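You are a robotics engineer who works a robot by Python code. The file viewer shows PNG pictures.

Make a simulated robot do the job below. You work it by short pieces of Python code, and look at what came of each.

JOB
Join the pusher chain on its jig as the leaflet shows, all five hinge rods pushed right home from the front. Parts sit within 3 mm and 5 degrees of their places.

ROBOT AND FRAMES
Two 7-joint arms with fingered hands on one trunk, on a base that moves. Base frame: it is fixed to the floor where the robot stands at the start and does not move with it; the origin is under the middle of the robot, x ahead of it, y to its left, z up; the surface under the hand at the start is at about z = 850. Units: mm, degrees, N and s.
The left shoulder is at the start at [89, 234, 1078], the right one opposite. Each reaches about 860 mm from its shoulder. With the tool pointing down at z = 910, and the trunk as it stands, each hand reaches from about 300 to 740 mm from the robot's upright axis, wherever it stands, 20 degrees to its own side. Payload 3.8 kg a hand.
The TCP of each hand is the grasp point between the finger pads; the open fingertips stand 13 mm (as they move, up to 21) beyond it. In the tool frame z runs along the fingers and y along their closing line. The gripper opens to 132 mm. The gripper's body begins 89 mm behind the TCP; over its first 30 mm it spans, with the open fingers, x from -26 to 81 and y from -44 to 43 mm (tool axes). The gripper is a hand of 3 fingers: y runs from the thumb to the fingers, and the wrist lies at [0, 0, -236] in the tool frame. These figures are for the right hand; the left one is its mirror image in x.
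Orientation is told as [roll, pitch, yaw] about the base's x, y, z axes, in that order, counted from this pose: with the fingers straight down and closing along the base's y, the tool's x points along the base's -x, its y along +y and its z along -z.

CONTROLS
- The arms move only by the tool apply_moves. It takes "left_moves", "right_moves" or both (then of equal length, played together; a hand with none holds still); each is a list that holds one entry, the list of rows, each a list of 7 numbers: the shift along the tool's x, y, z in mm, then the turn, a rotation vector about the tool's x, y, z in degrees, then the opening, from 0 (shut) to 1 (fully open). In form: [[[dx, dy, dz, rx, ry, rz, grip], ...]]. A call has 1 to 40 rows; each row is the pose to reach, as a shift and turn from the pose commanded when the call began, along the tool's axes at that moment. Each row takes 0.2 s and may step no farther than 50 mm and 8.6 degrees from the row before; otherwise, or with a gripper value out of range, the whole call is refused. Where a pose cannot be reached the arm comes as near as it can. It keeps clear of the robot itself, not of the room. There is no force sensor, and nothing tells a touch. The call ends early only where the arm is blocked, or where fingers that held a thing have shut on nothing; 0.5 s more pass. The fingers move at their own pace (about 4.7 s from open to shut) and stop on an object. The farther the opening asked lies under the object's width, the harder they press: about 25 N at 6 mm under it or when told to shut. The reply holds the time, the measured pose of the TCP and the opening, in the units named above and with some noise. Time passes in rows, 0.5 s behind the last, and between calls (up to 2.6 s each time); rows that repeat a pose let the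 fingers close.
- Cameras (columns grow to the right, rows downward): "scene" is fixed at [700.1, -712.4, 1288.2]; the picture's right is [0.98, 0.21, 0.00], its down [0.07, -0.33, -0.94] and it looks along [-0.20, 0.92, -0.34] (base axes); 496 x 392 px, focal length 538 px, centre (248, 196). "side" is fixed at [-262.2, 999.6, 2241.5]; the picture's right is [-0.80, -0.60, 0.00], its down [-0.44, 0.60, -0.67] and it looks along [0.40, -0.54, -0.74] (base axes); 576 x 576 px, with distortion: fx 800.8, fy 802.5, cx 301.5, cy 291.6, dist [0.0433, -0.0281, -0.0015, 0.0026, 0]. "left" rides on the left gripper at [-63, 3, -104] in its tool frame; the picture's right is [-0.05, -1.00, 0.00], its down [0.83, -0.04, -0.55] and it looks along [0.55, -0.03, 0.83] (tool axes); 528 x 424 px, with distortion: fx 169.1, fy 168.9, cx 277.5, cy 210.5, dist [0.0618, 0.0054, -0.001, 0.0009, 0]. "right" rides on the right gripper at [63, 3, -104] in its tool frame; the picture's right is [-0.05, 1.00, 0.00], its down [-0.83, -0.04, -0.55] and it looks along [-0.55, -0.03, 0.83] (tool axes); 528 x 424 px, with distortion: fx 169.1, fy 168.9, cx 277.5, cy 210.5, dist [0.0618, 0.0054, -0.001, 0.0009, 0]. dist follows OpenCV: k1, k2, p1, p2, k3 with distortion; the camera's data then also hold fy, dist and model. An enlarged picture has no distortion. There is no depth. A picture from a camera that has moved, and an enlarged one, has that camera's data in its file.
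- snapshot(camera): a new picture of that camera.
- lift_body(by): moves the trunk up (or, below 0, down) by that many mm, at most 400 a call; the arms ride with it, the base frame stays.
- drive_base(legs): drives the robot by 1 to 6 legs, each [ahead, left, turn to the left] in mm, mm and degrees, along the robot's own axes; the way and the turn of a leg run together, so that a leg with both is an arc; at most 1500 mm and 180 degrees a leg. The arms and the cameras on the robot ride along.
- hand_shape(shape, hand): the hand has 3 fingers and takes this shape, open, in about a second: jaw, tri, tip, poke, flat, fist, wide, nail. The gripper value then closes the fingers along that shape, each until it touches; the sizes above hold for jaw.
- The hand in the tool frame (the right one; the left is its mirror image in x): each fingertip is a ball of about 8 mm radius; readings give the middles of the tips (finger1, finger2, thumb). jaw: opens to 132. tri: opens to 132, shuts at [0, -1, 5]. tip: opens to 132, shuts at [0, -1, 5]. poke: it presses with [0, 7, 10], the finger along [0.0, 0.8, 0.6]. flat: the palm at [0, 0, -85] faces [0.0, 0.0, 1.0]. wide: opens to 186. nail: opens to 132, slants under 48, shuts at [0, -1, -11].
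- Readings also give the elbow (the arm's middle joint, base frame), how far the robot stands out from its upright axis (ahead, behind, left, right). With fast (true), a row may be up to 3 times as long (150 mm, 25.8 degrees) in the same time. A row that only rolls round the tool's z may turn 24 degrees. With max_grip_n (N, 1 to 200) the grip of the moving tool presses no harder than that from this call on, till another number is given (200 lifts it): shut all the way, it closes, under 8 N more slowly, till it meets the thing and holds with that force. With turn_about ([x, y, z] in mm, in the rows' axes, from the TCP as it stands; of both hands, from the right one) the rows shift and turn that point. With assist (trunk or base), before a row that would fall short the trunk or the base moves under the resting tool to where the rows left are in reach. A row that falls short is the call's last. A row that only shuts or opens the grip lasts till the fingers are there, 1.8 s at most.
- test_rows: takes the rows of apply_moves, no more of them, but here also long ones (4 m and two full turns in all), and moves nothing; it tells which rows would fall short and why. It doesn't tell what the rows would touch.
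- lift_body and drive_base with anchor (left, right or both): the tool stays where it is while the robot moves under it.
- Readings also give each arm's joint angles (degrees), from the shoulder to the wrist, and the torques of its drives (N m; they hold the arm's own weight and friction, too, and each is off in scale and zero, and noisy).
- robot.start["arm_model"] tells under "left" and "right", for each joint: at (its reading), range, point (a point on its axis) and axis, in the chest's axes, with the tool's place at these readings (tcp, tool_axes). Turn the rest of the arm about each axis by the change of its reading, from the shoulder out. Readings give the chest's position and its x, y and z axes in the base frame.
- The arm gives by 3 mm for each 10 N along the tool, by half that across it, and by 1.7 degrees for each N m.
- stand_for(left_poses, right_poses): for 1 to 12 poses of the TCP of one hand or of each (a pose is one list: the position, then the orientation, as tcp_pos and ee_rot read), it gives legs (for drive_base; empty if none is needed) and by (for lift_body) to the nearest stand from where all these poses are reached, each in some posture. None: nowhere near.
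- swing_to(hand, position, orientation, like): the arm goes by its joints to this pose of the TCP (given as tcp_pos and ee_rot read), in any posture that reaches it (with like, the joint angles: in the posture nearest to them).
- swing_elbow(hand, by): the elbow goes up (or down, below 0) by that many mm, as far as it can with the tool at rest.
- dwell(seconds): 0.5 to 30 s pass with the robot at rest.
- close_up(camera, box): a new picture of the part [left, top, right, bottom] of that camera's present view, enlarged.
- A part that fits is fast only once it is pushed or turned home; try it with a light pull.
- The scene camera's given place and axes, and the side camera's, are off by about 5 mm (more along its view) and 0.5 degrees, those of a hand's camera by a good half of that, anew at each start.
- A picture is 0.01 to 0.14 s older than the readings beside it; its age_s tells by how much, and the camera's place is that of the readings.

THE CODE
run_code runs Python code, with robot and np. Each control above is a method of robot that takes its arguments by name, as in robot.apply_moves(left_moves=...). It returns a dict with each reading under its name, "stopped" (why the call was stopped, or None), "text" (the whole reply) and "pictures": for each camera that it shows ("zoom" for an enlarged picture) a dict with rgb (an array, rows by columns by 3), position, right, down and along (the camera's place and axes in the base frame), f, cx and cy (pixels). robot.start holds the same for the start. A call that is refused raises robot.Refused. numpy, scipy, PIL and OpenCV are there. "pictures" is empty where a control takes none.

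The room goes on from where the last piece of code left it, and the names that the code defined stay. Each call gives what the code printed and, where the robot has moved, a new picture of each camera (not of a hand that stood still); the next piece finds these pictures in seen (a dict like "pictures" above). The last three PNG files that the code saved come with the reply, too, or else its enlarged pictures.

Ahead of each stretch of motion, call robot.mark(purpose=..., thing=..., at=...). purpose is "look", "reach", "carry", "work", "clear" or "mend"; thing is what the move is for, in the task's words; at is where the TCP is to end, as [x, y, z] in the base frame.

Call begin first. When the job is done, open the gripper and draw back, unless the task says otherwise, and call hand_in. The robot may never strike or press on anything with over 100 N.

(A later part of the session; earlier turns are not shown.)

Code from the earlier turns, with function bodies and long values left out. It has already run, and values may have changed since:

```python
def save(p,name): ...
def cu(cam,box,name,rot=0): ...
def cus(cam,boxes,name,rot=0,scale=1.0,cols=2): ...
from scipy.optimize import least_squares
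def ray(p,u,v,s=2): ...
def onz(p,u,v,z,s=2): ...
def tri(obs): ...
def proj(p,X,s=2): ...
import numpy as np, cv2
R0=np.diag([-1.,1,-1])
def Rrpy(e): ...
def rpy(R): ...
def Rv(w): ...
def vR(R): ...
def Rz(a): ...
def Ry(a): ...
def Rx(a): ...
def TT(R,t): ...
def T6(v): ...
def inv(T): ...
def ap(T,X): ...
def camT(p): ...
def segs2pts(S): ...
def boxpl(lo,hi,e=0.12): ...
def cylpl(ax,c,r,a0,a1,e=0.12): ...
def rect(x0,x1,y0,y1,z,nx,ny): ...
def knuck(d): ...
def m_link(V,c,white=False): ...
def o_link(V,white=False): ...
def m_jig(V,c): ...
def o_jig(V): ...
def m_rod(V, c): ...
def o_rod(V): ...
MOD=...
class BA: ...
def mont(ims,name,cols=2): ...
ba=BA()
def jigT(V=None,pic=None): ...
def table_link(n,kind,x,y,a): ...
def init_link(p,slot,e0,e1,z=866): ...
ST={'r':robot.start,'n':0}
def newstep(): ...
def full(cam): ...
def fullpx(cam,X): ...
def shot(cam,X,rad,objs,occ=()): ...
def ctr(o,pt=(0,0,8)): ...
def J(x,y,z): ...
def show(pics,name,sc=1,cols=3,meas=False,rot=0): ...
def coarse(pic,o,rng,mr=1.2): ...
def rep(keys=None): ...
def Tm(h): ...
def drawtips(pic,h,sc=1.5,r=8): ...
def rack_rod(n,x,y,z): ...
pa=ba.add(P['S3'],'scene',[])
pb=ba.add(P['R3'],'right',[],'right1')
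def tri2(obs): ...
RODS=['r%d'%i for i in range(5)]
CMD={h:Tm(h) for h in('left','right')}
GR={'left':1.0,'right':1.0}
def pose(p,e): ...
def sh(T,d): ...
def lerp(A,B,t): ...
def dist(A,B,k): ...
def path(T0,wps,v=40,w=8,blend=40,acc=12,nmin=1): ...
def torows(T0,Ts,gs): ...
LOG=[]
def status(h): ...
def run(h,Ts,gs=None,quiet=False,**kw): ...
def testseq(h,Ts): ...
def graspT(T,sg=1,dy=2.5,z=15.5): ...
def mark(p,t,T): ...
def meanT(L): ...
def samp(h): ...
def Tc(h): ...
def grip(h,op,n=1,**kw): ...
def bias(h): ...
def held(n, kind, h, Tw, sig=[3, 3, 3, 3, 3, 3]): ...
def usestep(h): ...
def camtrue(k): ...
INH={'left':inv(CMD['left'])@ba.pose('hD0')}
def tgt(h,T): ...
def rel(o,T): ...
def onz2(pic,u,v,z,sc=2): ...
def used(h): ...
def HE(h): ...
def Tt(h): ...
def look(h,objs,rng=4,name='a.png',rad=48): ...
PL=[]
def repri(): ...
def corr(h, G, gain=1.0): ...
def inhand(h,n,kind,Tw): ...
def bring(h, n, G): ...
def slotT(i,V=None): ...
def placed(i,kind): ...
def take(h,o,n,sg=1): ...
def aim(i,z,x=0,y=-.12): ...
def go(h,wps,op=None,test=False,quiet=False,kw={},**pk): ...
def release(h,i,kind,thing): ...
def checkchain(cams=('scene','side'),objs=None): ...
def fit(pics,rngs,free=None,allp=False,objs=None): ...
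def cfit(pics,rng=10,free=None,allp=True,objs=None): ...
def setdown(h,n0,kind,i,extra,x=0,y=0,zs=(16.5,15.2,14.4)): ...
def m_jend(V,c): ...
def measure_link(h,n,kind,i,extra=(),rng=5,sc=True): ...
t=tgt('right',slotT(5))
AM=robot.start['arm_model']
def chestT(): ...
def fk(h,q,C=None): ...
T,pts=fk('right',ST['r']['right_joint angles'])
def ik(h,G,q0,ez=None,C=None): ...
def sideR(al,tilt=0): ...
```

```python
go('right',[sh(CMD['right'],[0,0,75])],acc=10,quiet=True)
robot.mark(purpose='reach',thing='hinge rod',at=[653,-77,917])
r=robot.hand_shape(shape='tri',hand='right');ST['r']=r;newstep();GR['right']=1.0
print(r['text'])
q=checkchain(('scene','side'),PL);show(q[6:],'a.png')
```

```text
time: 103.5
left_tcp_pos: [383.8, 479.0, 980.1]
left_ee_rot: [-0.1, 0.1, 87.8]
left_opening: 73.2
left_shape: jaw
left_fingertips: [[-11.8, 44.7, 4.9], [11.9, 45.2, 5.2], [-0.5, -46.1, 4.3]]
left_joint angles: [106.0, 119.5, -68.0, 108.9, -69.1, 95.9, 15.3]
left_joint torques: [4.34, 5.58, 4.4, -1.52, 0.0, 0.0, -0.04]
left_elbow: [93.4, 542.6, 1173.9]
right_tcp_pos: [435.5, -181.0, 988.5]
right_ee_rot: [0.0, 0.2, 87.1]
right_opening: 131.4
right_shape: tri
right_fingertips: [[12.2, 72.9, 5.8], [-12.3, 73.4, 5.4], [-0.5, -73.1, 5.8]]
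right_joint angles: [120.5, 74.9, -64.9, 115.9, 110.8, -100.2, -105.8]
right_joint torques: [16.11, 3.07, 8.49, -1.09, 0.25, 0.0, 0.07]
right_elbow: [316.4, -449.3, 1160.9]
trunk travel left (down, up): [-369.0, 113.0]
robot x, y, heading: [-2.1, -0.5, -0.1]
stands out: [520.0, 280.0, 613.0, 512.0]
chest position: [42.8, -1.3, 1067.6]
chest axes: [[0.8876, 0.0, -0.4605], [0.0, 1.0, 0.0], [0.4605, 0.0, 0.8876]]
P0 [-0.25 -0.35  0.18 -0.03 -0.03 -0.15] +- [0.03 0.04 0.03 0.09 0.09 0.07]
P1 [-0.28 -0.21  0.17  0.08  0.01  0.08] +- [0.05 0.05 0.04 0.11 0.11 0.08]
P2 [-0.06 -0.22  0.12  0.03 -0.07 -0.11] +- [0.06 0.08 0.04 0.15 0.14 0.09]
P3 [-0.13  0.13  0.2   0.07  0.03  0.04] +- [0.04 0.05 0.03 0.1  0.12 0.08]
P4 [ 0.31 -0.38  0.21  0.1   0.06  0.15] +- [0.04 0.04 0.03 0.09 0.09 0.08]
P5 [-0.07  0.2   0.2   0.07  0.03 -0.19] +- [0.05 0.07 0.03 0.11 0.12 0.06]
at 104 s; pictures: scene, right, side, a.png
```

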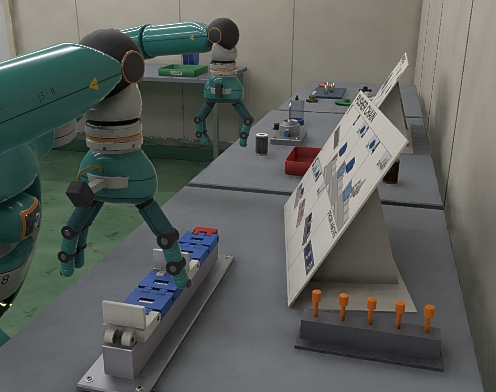

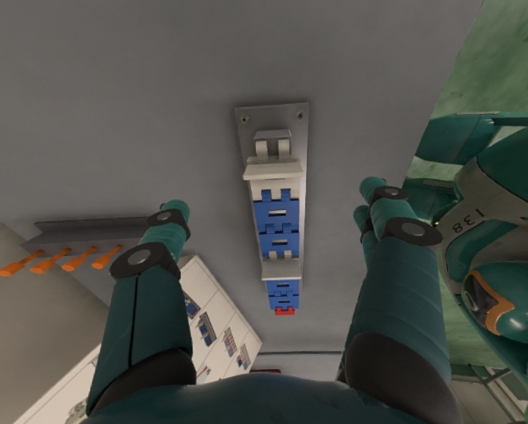

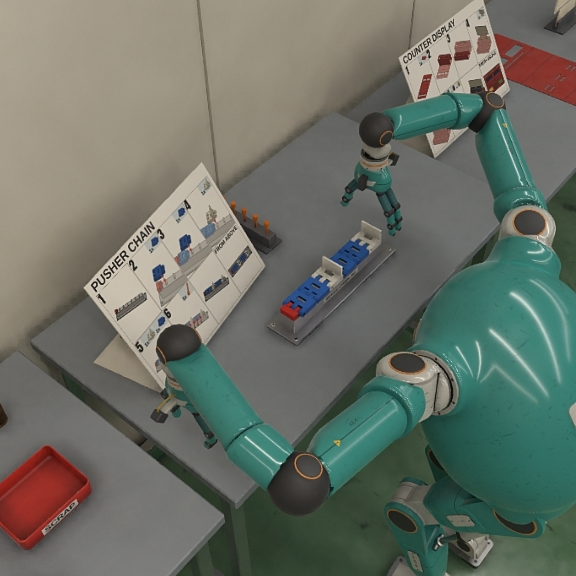

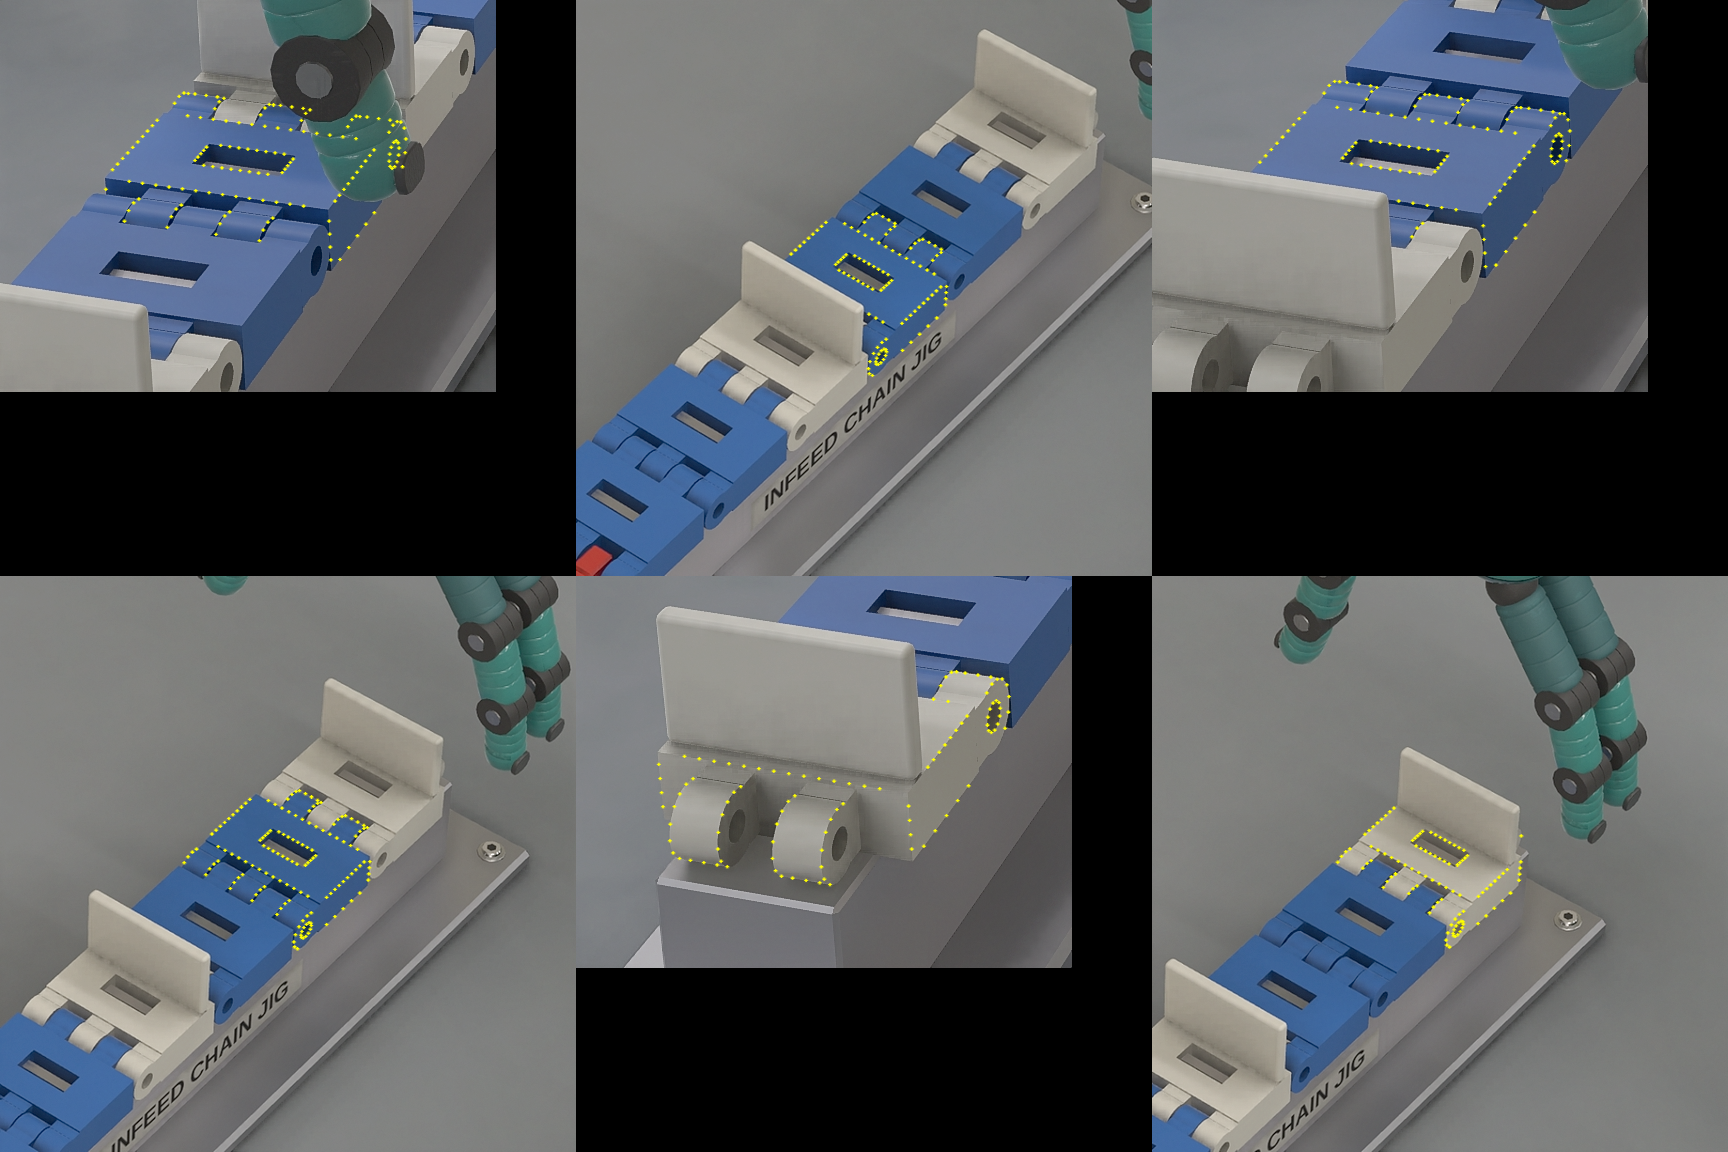

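```python
sfull=ba.add(robot.close_up(camera='scene',box=[0,0,496,392])['pictures']['zoom'],'scene',[])
dfull=ba.add(robot.close_up(camera='side',box=[0,0,576,576])['pictures']['zoom'],'side',[])
LT,e=tri2([(sfull,408,141),(dfull,202,164)]);print('leaflet top right',LT,e)
LB=np.array([612.7,-6.4,851])
def sdbox(X,T,lo,hi):
    x=ap(inv(T),X);return np.linalg.norm(np.maximum(np.maximum(np.array(lo)-x,x-np.array(hi)),0),axis=-1)
u=LT-LB;LL=np.linalg.norm(u);u/=LL;v=np.cross([0,0,1],u);v/=np.linalg.norm(v);TL=TT(np.c_[u,v,np.cross(u,v)],LB)
def spheres(T,op,p=None,rod=False):
    o=op/2+8
    S=[(s*12,o,5,9) for s in(-1,1)]+[(0,-o,5,10)]+[(s*12,max(o,40)+8,-14,11) for s in(-1,1)]+[(s*12,max(o-10,55),-43,12) for s in(-1,1)]+[(0,-max(o-8,50),-45,14),(0,0,-115,46),(68,3,-110,24),(-38,0,-125,20),(0,0,-175,40),(0,0,-236,42)]
    if rod: S+=[(-x,0,5,4) for x in(20,35,50,63)]
    S=np.array(S,float);X=ap(T,S[:,:3]);r=S[:,3]
    if p is not None:
        t=np.linspace(0,1,7)[:,None];X=np.vstack([X,p[3]*(1-t)+p[5]*t]);r=np.r_[r,np.linspace(58,42,7)]
    return X,r
def clear(T,op,p=None,rod=False):
    X,r=spheres(T,op,p,rod)
    ch=np.minimum.reduce([sdbox(X,jigT(),(-42,-160,-50),(28,172,19))]+[sdbox(X,jigT(),(-28,y-14,0),(28,y-7,47)) for y in(25,-125)])
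    return np.array([(X[:,2]-850-r).min(),(ch-r).min(),(sdbox(X,TL,(0,0,-200),(LL,430,3))-r).min(),(sdbox(X,np.eye(4),(637,-91,850),(817,-60,925))-r).min()])
def jpath(h,Tvia,qs,v=36,w=8,acc=9,blend=25,joint=None):
    # straight Cartesian pieces, but the piece `joint` goes by the joints
    W=[]
    for i in range(1,len(Tvia)):
        if i-1==joint:
            ts=np.linspace(0,1,7)[1:-1];W+=[fk(h,qs[0]*(1-t)+qs[1]*t)[0] for t in ts]
        W.append(Tvia[i])
    return path(Tvia[0],W,v=v,w=w,acc=acc,blend=blend)
def sim(h,Ts,ops,rod=False,pr=True):
    q=np.array(ST['r'][h+'_joint angles'],float);C=chestT()
    for i,(T,op) in enumerate(zip(Ts,ops)):
        q,e,p=ik(h,T,q,None,C)
        if pr and (i%2==0 or i==len(Ts)-1): print(i,T[:3,3].round(0),q.round(0),round(e,1),'ez',p[3,2].round(0),'clr',clear(T,op,p,rod).round(0))
def rodG(n,al,dz=7): 
    R=sideR(al);return TT(R,ba.V[n][:3]+[0,0,dz]-R[:,2]*5)
G=rodG('r0',65);pre=sh(G,-G[:3,2]*40+[0,0,6]);via=sh(G,-G[:3,2]*70+[0,0,70])
q0=ik('right',CMD['right'],np.array(ST['r']['right_joint angles']))[0]
q1,e,p=ik('right',via,np.array([110,65,-100,90,80,35,100.]),1110);print(q1,e)
Ts=jpath('right',[CMD['right'],via,pre],[q0,q1],joint=0);ops=np.maximum(26,132-5.5*np.arange(1,len(Ts)+1))
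print(len(Ts));sim('right',Ts,ops)
```

```text
leaflet top right [ 756.35   20.51 1112.  ] [2.19, 2.19]
[107.3   82.   -97.95  96.4   44.45  37.66 135.98] 0.0004775727467687381
36
0 [ 436. -181.  987.] [ 120.   75.  -65.  116.  111. -100. -105.] 0.0 ez 1162.0 clr [123.  46. 229. 160.]
2 [ 450. -175.  984.] [119.  75. -65. 115. 109. -96. -99.] 0.0 ez 1159.0 clr [118.  31. 225. 155.]
4 [ 476. -163.  977.] [118.  76. -66. 113. 106. -90. -88.] 0.0 ez 1154.0 clr [110.  37. 216. 142.]
6 [ 503. -151.  970.] [116.  76. -66. 113. 102. -83. -74.] 0.0 ez 1148.0 clr [103.  35. 197. 128.]
8 [ 531. -142.  966.] [114.  76. -66. 112.  98. -76. -61.] 0.0 ez 1141.0 clr [ 97.  42. 160. 112.]
10 [ 559. -137.  965.] [112.  76. -66. 110.  95. -69. -48.] 0.0 ez 1133.0 clr [ 92.  62. 133.  88.]
12 [ 587. -131.  965.] [110.  76. -66. 110.  90. -62. -33.] 0.0 ez 1125.0 clr [ 88.  58. 114.  61.]
14 [ 613. -128.  967.] [107.  76. -65. 108.  86. -55. -19.] 0.0 ez 1115.0 clr [ 87.  66. 107.  51.]
16 [ 636. -128.  972.] [103.  76. -63. 107.  83. -47.  -6.] 0.0 ez 1104.0 clr [ 90.  82. 104.  50.]
18 [ 658. -128.  977.] [ 99.  76. -61. 106.  76. -40.  10.] 0.0 ez 1091.0 clr [ 97. 102. 105.  45.]
20 [ 670. -129.  984.] [ 95.  76. -59. 104.  78. -32.  20.] 0.0 ez 1077.0 clr [ 97. 115. 110.  45.]
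22 [ 681. -130.  990.] [ 90.  75. -55. 103.  77. -25.  32.] 0.0 ez 1061.0 clr [ 98. 113. 118.  47.]
24 [ 680. -132.  994.] [ 85.  75. -51. 101.  89. -19.  31.] 0.0 ez 1045.0 clr [102. 111. 119.  50.]
26 [ 675. -133.  997.] [ 75.  72. -41.  99. 107. -18.  23.] 0.0 ez 1010.0 clr [102. 108. 117.  55.]
28 [ 660. -135.  995.] [ 67.  67. -30.  98. 120. -24.  19.] 0.0 ez 973.0 clr [ 65. 104. 120.  58.]
30 [ 639. -138.  991.] [ 62.  64. -23.  96. 131. -32.  20.] 0.0 ez 949.0 clr [ 41.  93. 128.  61.]
32 [ 628. -130.  962.] [ 58.  59. -21.  93. 137. -36.  19.] 0.0 ez 917.0 clr [  9.  79. 119.  41.]
34 [ 635. -115.  928.] [ 58.  54. -23.  90. 136. -37.  15.] 0.0 ez 897.0 clr [-11.  76.  95.  12.]
35 [ 636. -113.  923.] [ 58.  53. -23.  89. 136. -37.  15.] 0.0 ez 894.0 clr [-14.  75.  92.  10.]
at 104 s; pictures: 397_zoom.png, 398_zoom.png
```

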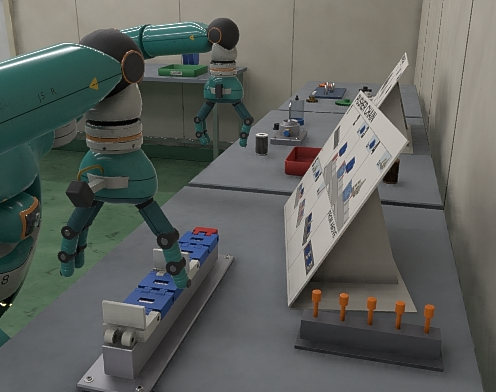

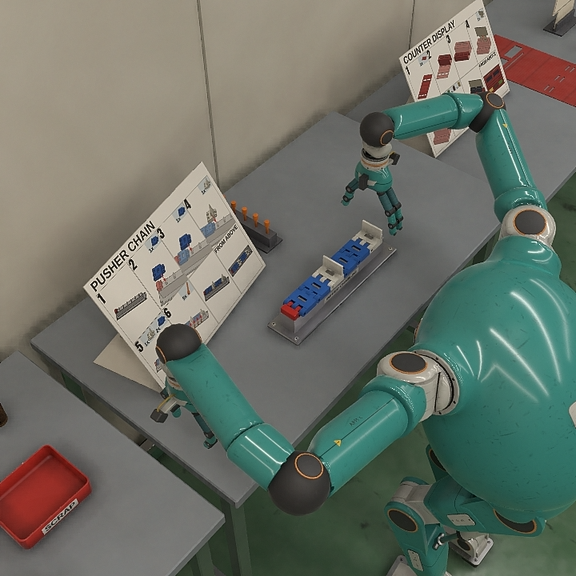

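```python
Tmid=sh(fk('right',q0*.62+q1*.38)[0],[0,0,22])
Ts=path(CMD['right'],[Tmid],w=7,acc=9,nmin=20);ops=np.maximum(26,132-5.6*np.arange(1,len(Ts)+1));ops[-1]=26
print(len(Ts),np.min([clear(T,o) for T,o in zip(Ts,ops)],0))
txt=robot.test_rows(right_moves=[torows(CMD['right'],Ts,ops/132)])['text'];print(txt);assert txt.startswith('every row')
run('right',Ts,list(ops/132))
a=shot('right',ap(Tm('right'),[0,0,0]),45,[]);b=shot('scene',ap(Tm('right'),[0,0,-20]),60,[]);c=shot('side',ap(Tm('right'),[0,0,-20]),60,[])
mont([drawtips(p,'right',1) for p in(a,b,c)],'a.png',3)
```

```text
20 [112.04  32.83 116.3   63.12]
every row is in reach
right fingertips at the last pose, as now bent (base frame): [[617.0, -59.0, 1019.0], [638.0, -67.0, 1029.0], [619.0, -186.0, 946.0]]
t 108.0 right [619.9, -126.5, 989.5] [36.7, -24.6, -21.2] open 27.3 err [-0.04  0.88  0.19] [0.04 0.1  0.27] 
  q [110.5, 76.4, -66.9, 107.2, 86.3, -54.5, -15.5] elb [313.5, -462.6, 1128.5] chest [42.6, -1.3, 1068.1] 
  tips [[12.6, 21.0, 4.6], [-11.8, 18.9, 3.3], [0.4, -20.9, 3.6]] tq [18.39, 4.77, 9.5, -0.63, -0.18, 0.6, 0.14]
at 108 s; pictures: scene, right, side, a.png
```

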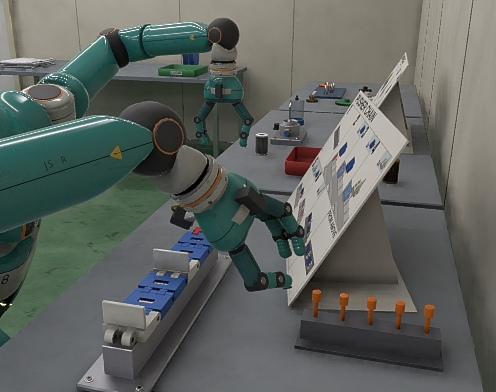

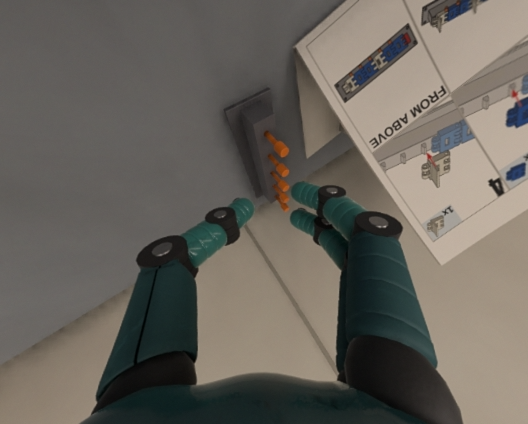

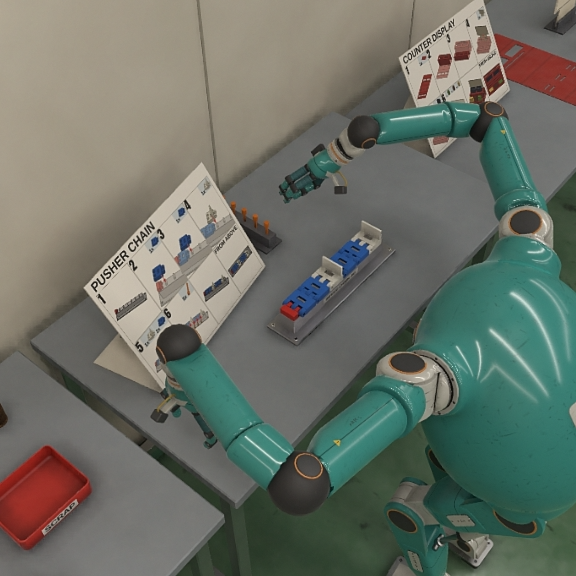

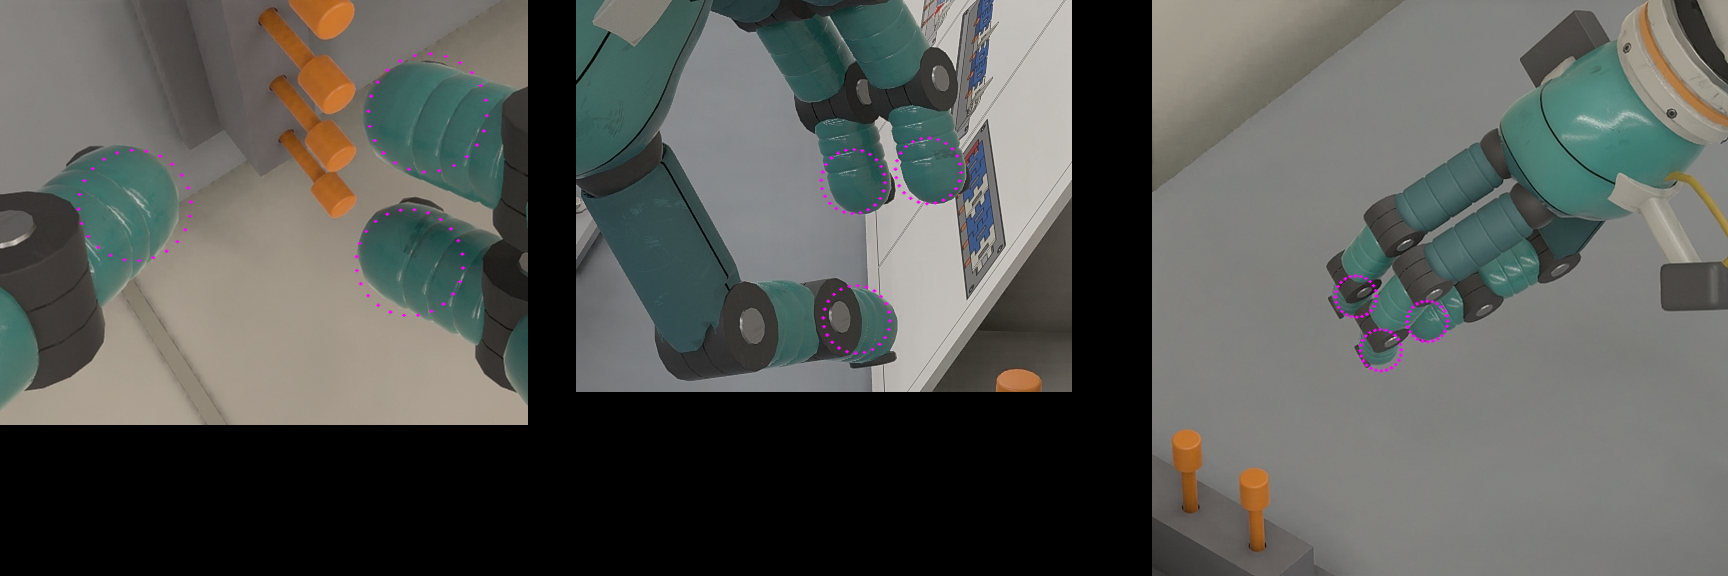

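```python
AL=dict(r0=60,r1=57,r2=52,r3=47,r4=42)
HG=14.5
def rodG(n): 
    R=sideR(AL[n]);return TT(R,ba.V[n][:3]+[0,0,HG-12]-R[:,2]*4.4)
def rodVia(n):
    G=rodG(n);return sh(G,-G[:3,2]*55+[0,0,55])
def holeT(j):
    # frame of a rod that is right home in hinge j: origin under the head, z toward the tip, x up
    A=ba.pose('P%d'%(j+1));B=ba.pose('P%d'%j)
    p=ap(A,[-27.7,25,8]);q=ap(B,[-27.7,-25,8]);R=jigT()[:3,:3]
    p=p+.25*R[:,1]*((q-p)@R[:,1]);return TT(R@np.array([[0,0,1.],[0,-1,0],[1,0,0]]),p)
def frontT(j,gap=5):
    H=holeT(j);return TT(jigT()[:3,:3]@R0,H[:3,3]-H[:3,2]*(55+gap+HG-12)+[0,0,4.4])
def swingclr(qa,qb,rod,op=26):
    C=chestT();L=[]
    for t in np.linspace(0,1,25):
        T,p=fk('right',qa*(1-t)+qb*t,C);L.append(np.r_[clear(T,op,p,rod),T[2,3]])
    return np.min(L,0).round(0)
QF=np.array([110,65,-100,90,80,35,100.]);QD=np.array([120,66,-70,125,104,-92,0.])
qn=np.array(ST['r']['right_joint angles'])
for j,n in enumerate(RODS):
    qv,e,p=ik('right',rodVia(n),QF,1110);qg,e2,pg=ik('right',rodG(n),qv)
    qf,e3,pf=ik('right',sh(frontT(j),[0,0,75]),QD,1170)
    print(n,qv.round(0),qg.round(0),qf.round(0),np.round([e,e2,e3],1),'ez',pg[3,2].round(0),'G clr',clear(rodG(n),26,pg).round(0),'swing',swingclr(qv,qf,True))
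    if j==0: print('first swing',swingclr(qn,qv,False))
```

```text
r0 [ 109.   80. -102.  101.   62.   33.  118.] [102.  68. -99.  92.  66.  34. 111.] [130.  35. -64. 108. 109. -99.  17.] [0. 0. 0.] ez 1067.0 G clr [  5.  56.  50. -10.] swing [ 50.  12.   3.  -4. 953.]
first swing [ 60.  66.  96.  26. 968.]
r1 [ 111.   76. -104.   95.   66.   33.  117.] [ 105.   64. -102.   85.   69.   35.  112.] [128.  44. -63. 116. 111. -98.  16.] [0. 0. 0.] ez 1067.0 G clr [  5.  63.  56. -10.] swing [ 50.  12.   2.  -4. 953.]
r2 [ 112.   73. -106.   92.   76.   32.  110.] [ 107.   60. -104.   79.   77.   34.  108.] [126.  53. -62. 123. 113. -98.  14.] [0. 0. 0.] ez 1067.0 G clr [  5.  66.  63. -14.] swing [ 46.  10.   8.  -4. 952.]
r3 [ 114.   69. -107.   88.   86.   30.  103.] [ 109.   56. -107.   73.   85.   34.  105.] [124.  63. -60. 128. 116. -98.   9.] [0. 0. 0.] ez 1067.0 G clr [  5.  64.  70. -14.] swing [ 43.  -2.  11.  -4. 953.]
r4 [ 115.   64. -109.   83.   97.   30.   96.] [ 110.   50. -110.   65.   93.   33.  104.] [122.  74. -59. 132. 118. -98.   2.] [0. 0. 0.] ez 1064.0 G clr [  5.  65.  74. -14.] swing [ 41.  -4.  14.  -4. 954.]
at 108 s; pictures: none, as the robot has not moved
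```

```python
def swing(h,T,q):
    r=robot.swing_to(hand=h,position=[float(x) for x in T[:3,3]],orientation=[float(x) for x in rpy(T[:3,:3])],like=[float(x) for x in q])
    ST['r']=r;LOG.append({k:v for k,v in r.items() if k!='pictures'});CMD[h]=T.copy();newstep();status(h)
    if r['stopped']: print(r['text']);raise RuntimeError('stopped')
def rodVia(n,up=55,back=55):
    G=rodG(n);return TT(sideR(AL[n],3),G[:3,3]-G[:3,2]*back+[0,0,up])
V=rodVia('r0');print(rpy(V[:3,:3]),abs(Rrpy(rpy(V[:3,:3]))-V[:3,:3]).max())
qv,e,p=ik('right',V,QF,1120);print(qv,e,swingclr(qn,qv,False))
mark('reach','hinge rod',rodG('r0'))
swing('right',V,qv)
print(ST['r']['text'][-600:])
```

```text
[   0.   87. -120.] 4.440892098500626e-16
[ 111.76   80.79 -104.54  101.59   59.35   30.67  121.58] 0.0003243264956191711 [ 67.  67.  98.  29. 968.]
t 111.5 right [625.6, -123.4, 967.5] [-1.2, 87.1, -121.1] open 26.3 err [ 0.21  0.44 -0.44] [0.1  0.1  0.06] 
  q [109.5, 81.3, -101.4, 101.7, 57.1, 29.8, 123.2] elb [289.9, -482.3, 1114.4] chest [42.8, -1.3, 1067.5] 
  tips [[11.8, 19.9, 4.3], [-11.5, 20.2, 4.8], [0.7, -22.4, 4.0]] tq [18.35, 4.67, 9.44, -0.25, 0.32, 0.93, 0.08]
]
right_tcp_pos: [625.6, -123.4, 967.5]
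right_ee_rot: [-1.2, 87.1, -121.1]
right_opening: 26.3
right_shape: tri
right_fingertips: [[11.8, 19.9, 4.3], [-11.5, 20.2, 4.8], [0.7, -22.4, 4.0]]
right_joint angles: [109.5, 81.3, -101.4, 101.7, 57.1, 29.8, 123.2]
right_joint torques: [18.35, 4.67, 9.44, -0.25, 0.32, 0.93, 0.08]
right_elbow: [289.9, -482.3, 1114.4]
trunk travel left (down, up): [-369.0, 113.0]
robot x, y, heading: [-2.1, -0.5, -0.1]
stands out: [662.0, 280.0, 613.0, 564.0]
chest position: [42.8, -1.3, 1067.5]
chest axes: [[0.8876, 0.0, -0.4606], [0.0, 1.0, 0.0], [0.4606, 0.0, 0.8876]]
at 112 s; pictures: scene, right, side
```

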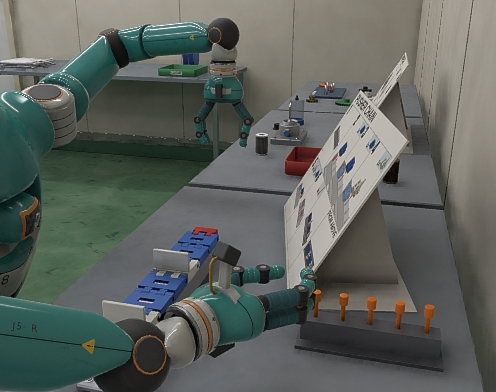

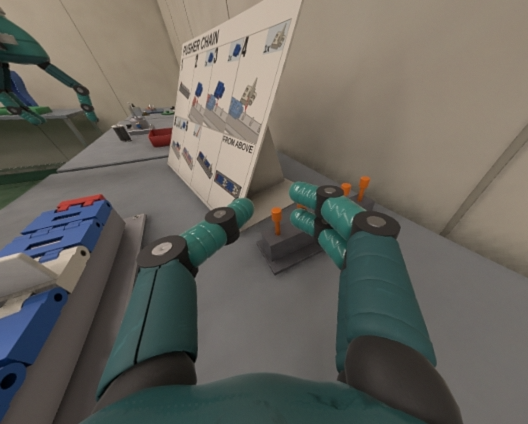

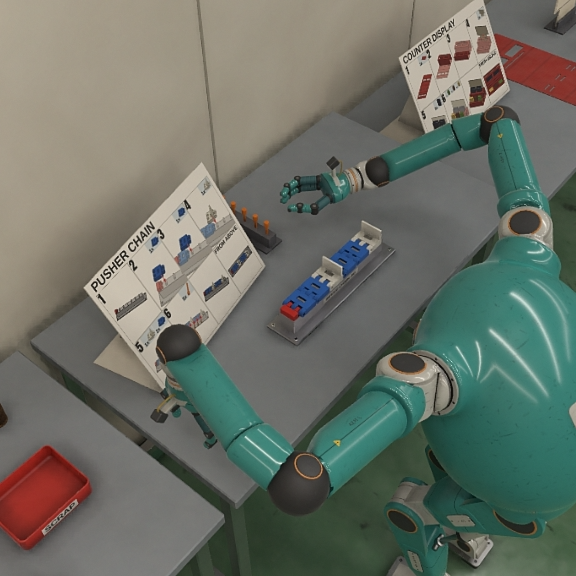

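```python
k=usestep('right');repri();ba.V[k]=ba.pri[k][0].copy()
ps=[shot('right',ctr('r0',(0,0,5)),30,['r0']),shot('right',ctr('r4',(0,0,0)),40,['r4','r3']),shot('right',ctr('P0'),48,['P0'],PL[1:]+['jig']),shot('right',ctr('P1'),48,['P1'],['P0']+PL[2:]+['jig'])]
cfit(ps[2:],4,[k],allp=False);fit(ps,[1.5,1],[k,'r0','r3','r4'],True);fit(ps,[.7],None,True)
rep(['c_right','jig','rd','ld',k]+RODS)
for kk in used('right'): print(kk,(inv(ba.tcp[kk])@camtrue(kk))[:3,3])
def drawballs(pic,T,balls,sc=1.5):
    im=np.ascontiguousarray(ba.draw(pic,sc));C=ba.cam(pic)
    for *c,r in balls:
        c=ap(T,c);d=c-C[:3,3];D=np.linalg.norm(d);d/=D;a=np.cross(d,[0,0,1]);a/=np.linalg.norm(a);b=np.cross(d,a)
        t=np.arange(24)*np.pi/12;X=c-d*r*r/D+r*np.sqrt(1-r*r/D/D)*(np.cos(t)[:,None]*a+np.sin(t)[:,None]*b)
        for q in ba.pr(pic,X)*sc-.5: cv2.circle(im,(int(q[0]*16),int(q[1]*16)),18,(255,0,255),-1,cv2.LINE_AA,4)
    return im
T=Tt('right');B=[(12,20.2,4.6,7.5),(-12,20.2,4.6,7.5),(0,-21.8,4,8.5)]
v=[shot('right',T[:3,3],40,[]),shot('scene',ap(T,[0,0,-10]),40,[]),shot('side',ap(T,[0,0,-10]),40,[])]
mont([drawballs(p,T,B,1.4) for p in v],'a.png',2);show(ps,'b.png',1,2)
```

```text
c_right [ 4.01 -5.46 -1.27  0.08  0.02  0.06] +- [0.15 0.16 0.21 0.03 0.03 0.03]
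jig [439.35 -55.85 899.51  -2.31] +- [0.11 0.11 0.18 0.02]
rd [ 2.95 56.    5.93 13.65] +- [0.02 0.01 0.02 0.05]
ld [27.62 16.32 16.08 10.92  4.93  7.97 24.98 17.13  5.26  5.93 16.45  3.3 ] +- [0.01 0.01 0.02 0.01 0.01 0.01 0.01 0.01 0.01 0.01 0.01 0.02]
right56 [-0.27 -0.04  0.69  0.01 -0.07  0.09] +- [0.22 0.21 0.24 0.04 0.05 0.03]
r0 [655.1  -72.25 910.49   0.09   0.07] +- [0.15 0.15 0.2  0.24 0.15]
r1 [691.09 -73.69 910.48   0.08   0.25] +- [0.16 0.17 0.21 0.38 0.2 ]
r2 [727.03 -75.13 910.49   0.16   0.29] +- [0.17 0.18 0.21 0.37 0.14]
r3 [763.   -76.55 910.5    0.03   0.3 ] +- [0.18 0.19 0.21 0.37 0.18]
r4 [798.91 -77.93 910.47  -0.09  -0.02] +- [0.19 0.2  0.22 0.29 0.22]
right1 [  66.63    8.02 -102.4 ]
right31 [  68.24    7.12 -102.15]
right32 [  67.79    7.54 -102.07]
right34 [  68.34    7.17 -101.05]
right35 [  66.01    7.55 -101.08]
right36 [  67.96    8.32 -100.94]
right38 [  68.03    5.79 -100.96]
right40 [  66.86    6.7  -102.42]
right41 [  66.32    6.78 -102.93]
right42 [  66.73    7.37 -102.2 ]
right43 [  66.53    6.86 -102.12]
right44 [  68.32    7.78 -102.06]
right46 [  67.44    7.17 -101.95]
right48 [  67.67    7.63 -101.5 ]
right49 [  67.91    7.52 -101.65]
right50 [  68.42    6.41 -102.22]
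right51 [  67.85    8.19 -102.94]
right56 [  67.75    7.09 -102.32]
at 112 s; pictures: a.png, b.png
```

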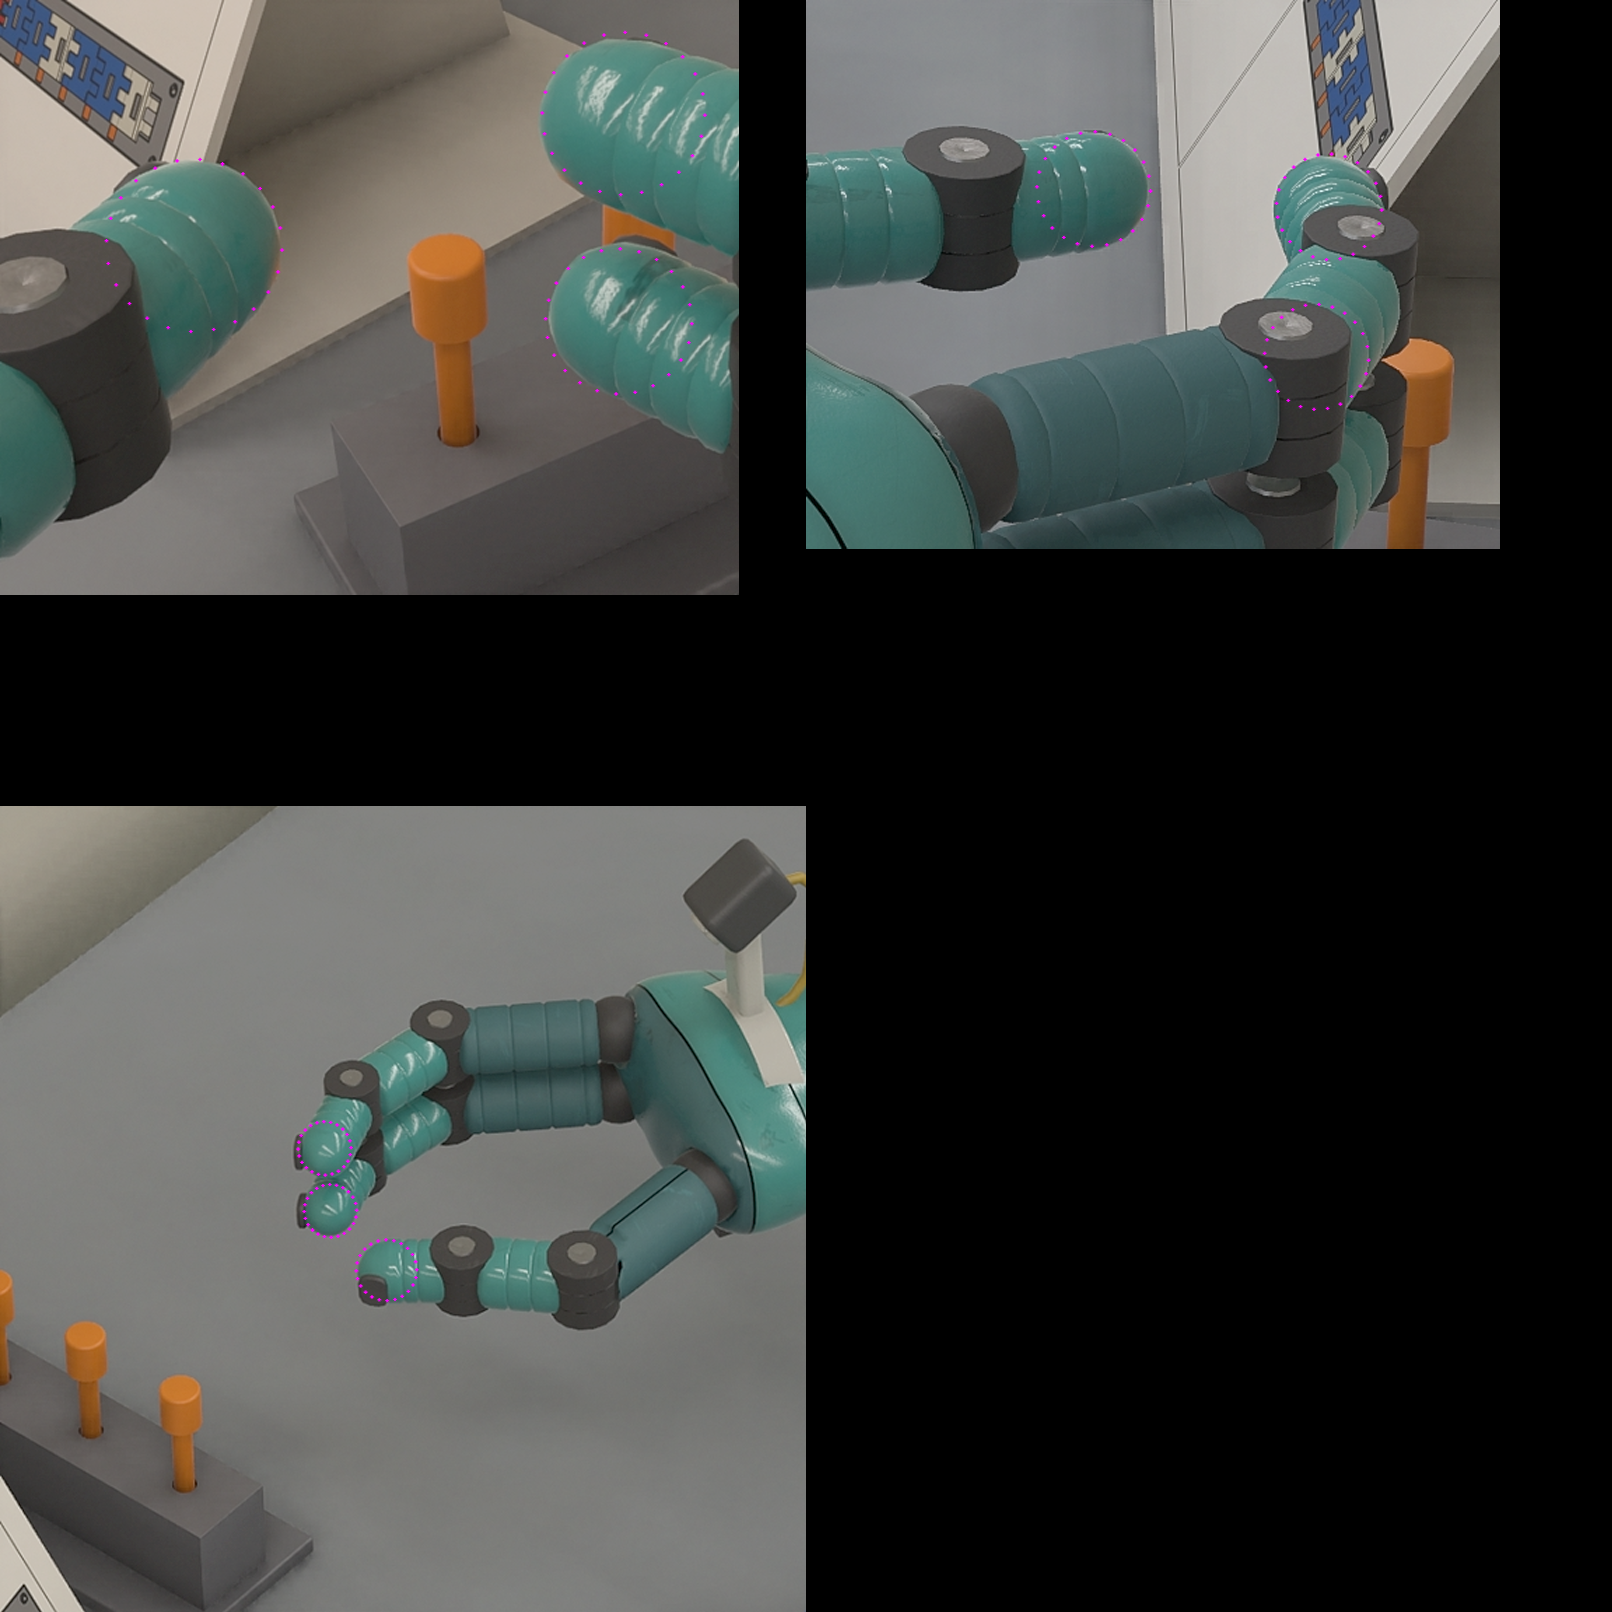

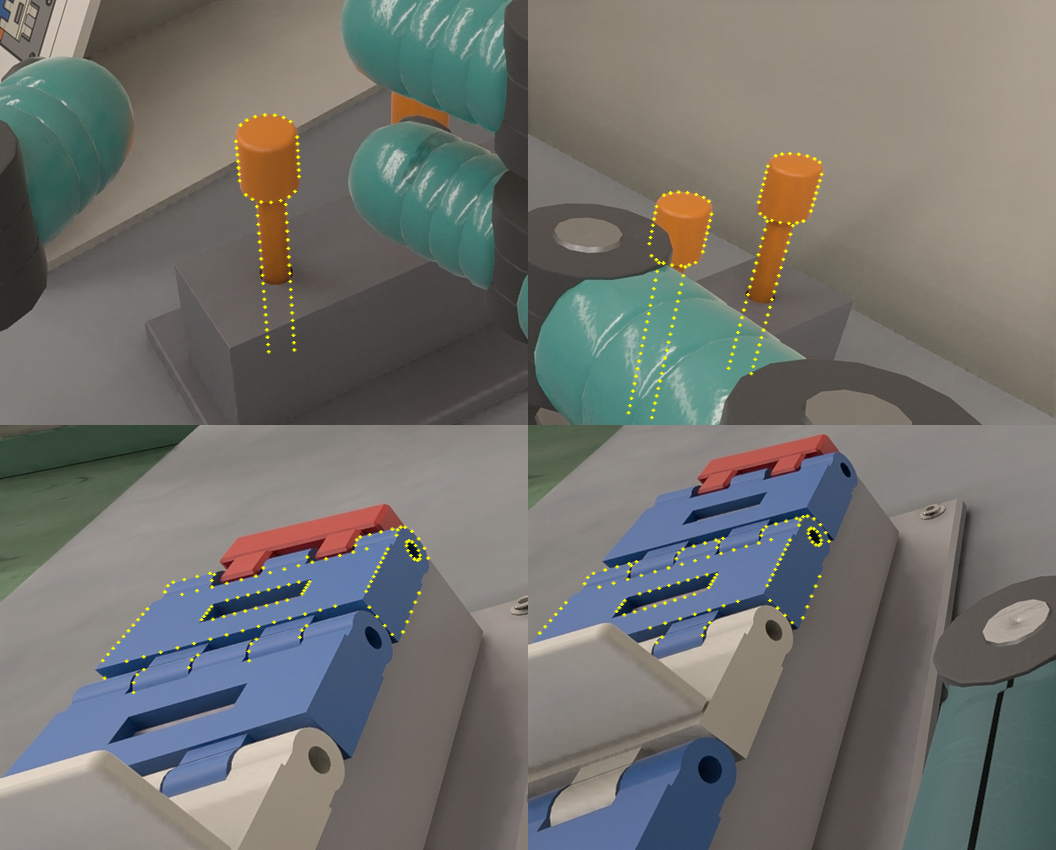

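```python
def rod_in_tool(o,h='right'):
    E=inv(Tt(h))@ba.pose(o);d=E[:3,2];p=E[:3,3]
    print(o,'neck in tool',p,'yaw %.1f pitch %.1f'%(np.degrees(np.arctan2(d[1],-d[0])),np.degrees(np.arcsin(d[2]))),'tip',p+55*d);return E
G=rodG('r0')
go('right',[sh(G,-G[:3,2]*28+[0,0,2]),G],v=20,acc=6,blend=18)
k=usestep('right');repri();ba.V[k]=ba.pri[k][0].copy()
ps=[shot('right',ctr('r0',(0,0,5)),35,['r0']),shot('right',ctr('P0'),48,['P0'],PL[1:]+['jig'])]
cfit(ps,3,[k],allp=False);rep([k]);print('true-cmd',Tt('right')[:3,3]-CMD['right'][:3,3]);rod_in_tool('r0')
T=Tt('right');v=[shot('side',ap(T,[0,0,-10]),40,['r0']),shot('scene',ap(T,[0,0,-10]),40,['r0'])]
mont([drawballs(p,T,B,1.2) for p in ps+v],'a.png',2)
```

```text
t 113.6 right [653.3, -74.3, 912.9] [-156.5, 89.8, 83.7] open 26.3 err [ 0.4   1.76 -0.09] [0.2  0.18 0.08] 
  q [100.1, 68.1, -95.8, 91.2, 62.7, 32.7, 113.7] elb [333.8, -443.2, 1056.4] chest [42.8, -1.3, 1067.5] 
  tips [[11.8, 19.9, 4.3], [-11.5, 20.2, 4.8], [0.7, -22.4, 4.0]] tq [20.04, 7.47, 10.51, 0.17, 0.52, 0.89, 0.06]
right57 [ 1.34 -1.41  0.48 -0.02  0.04  0.04] +- [0.14 0.03 0.23 0.05 0.08 0.04]
true-cmd [ 0.96  0.66 -0.21]
r0 neck in tool [-2.3  -0.48  3.35] yaw 0.0 pitch -0.1 tip [-57.3   -0.44   3.24]
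at 114 s; pictures: scene, right, side, a.png
```

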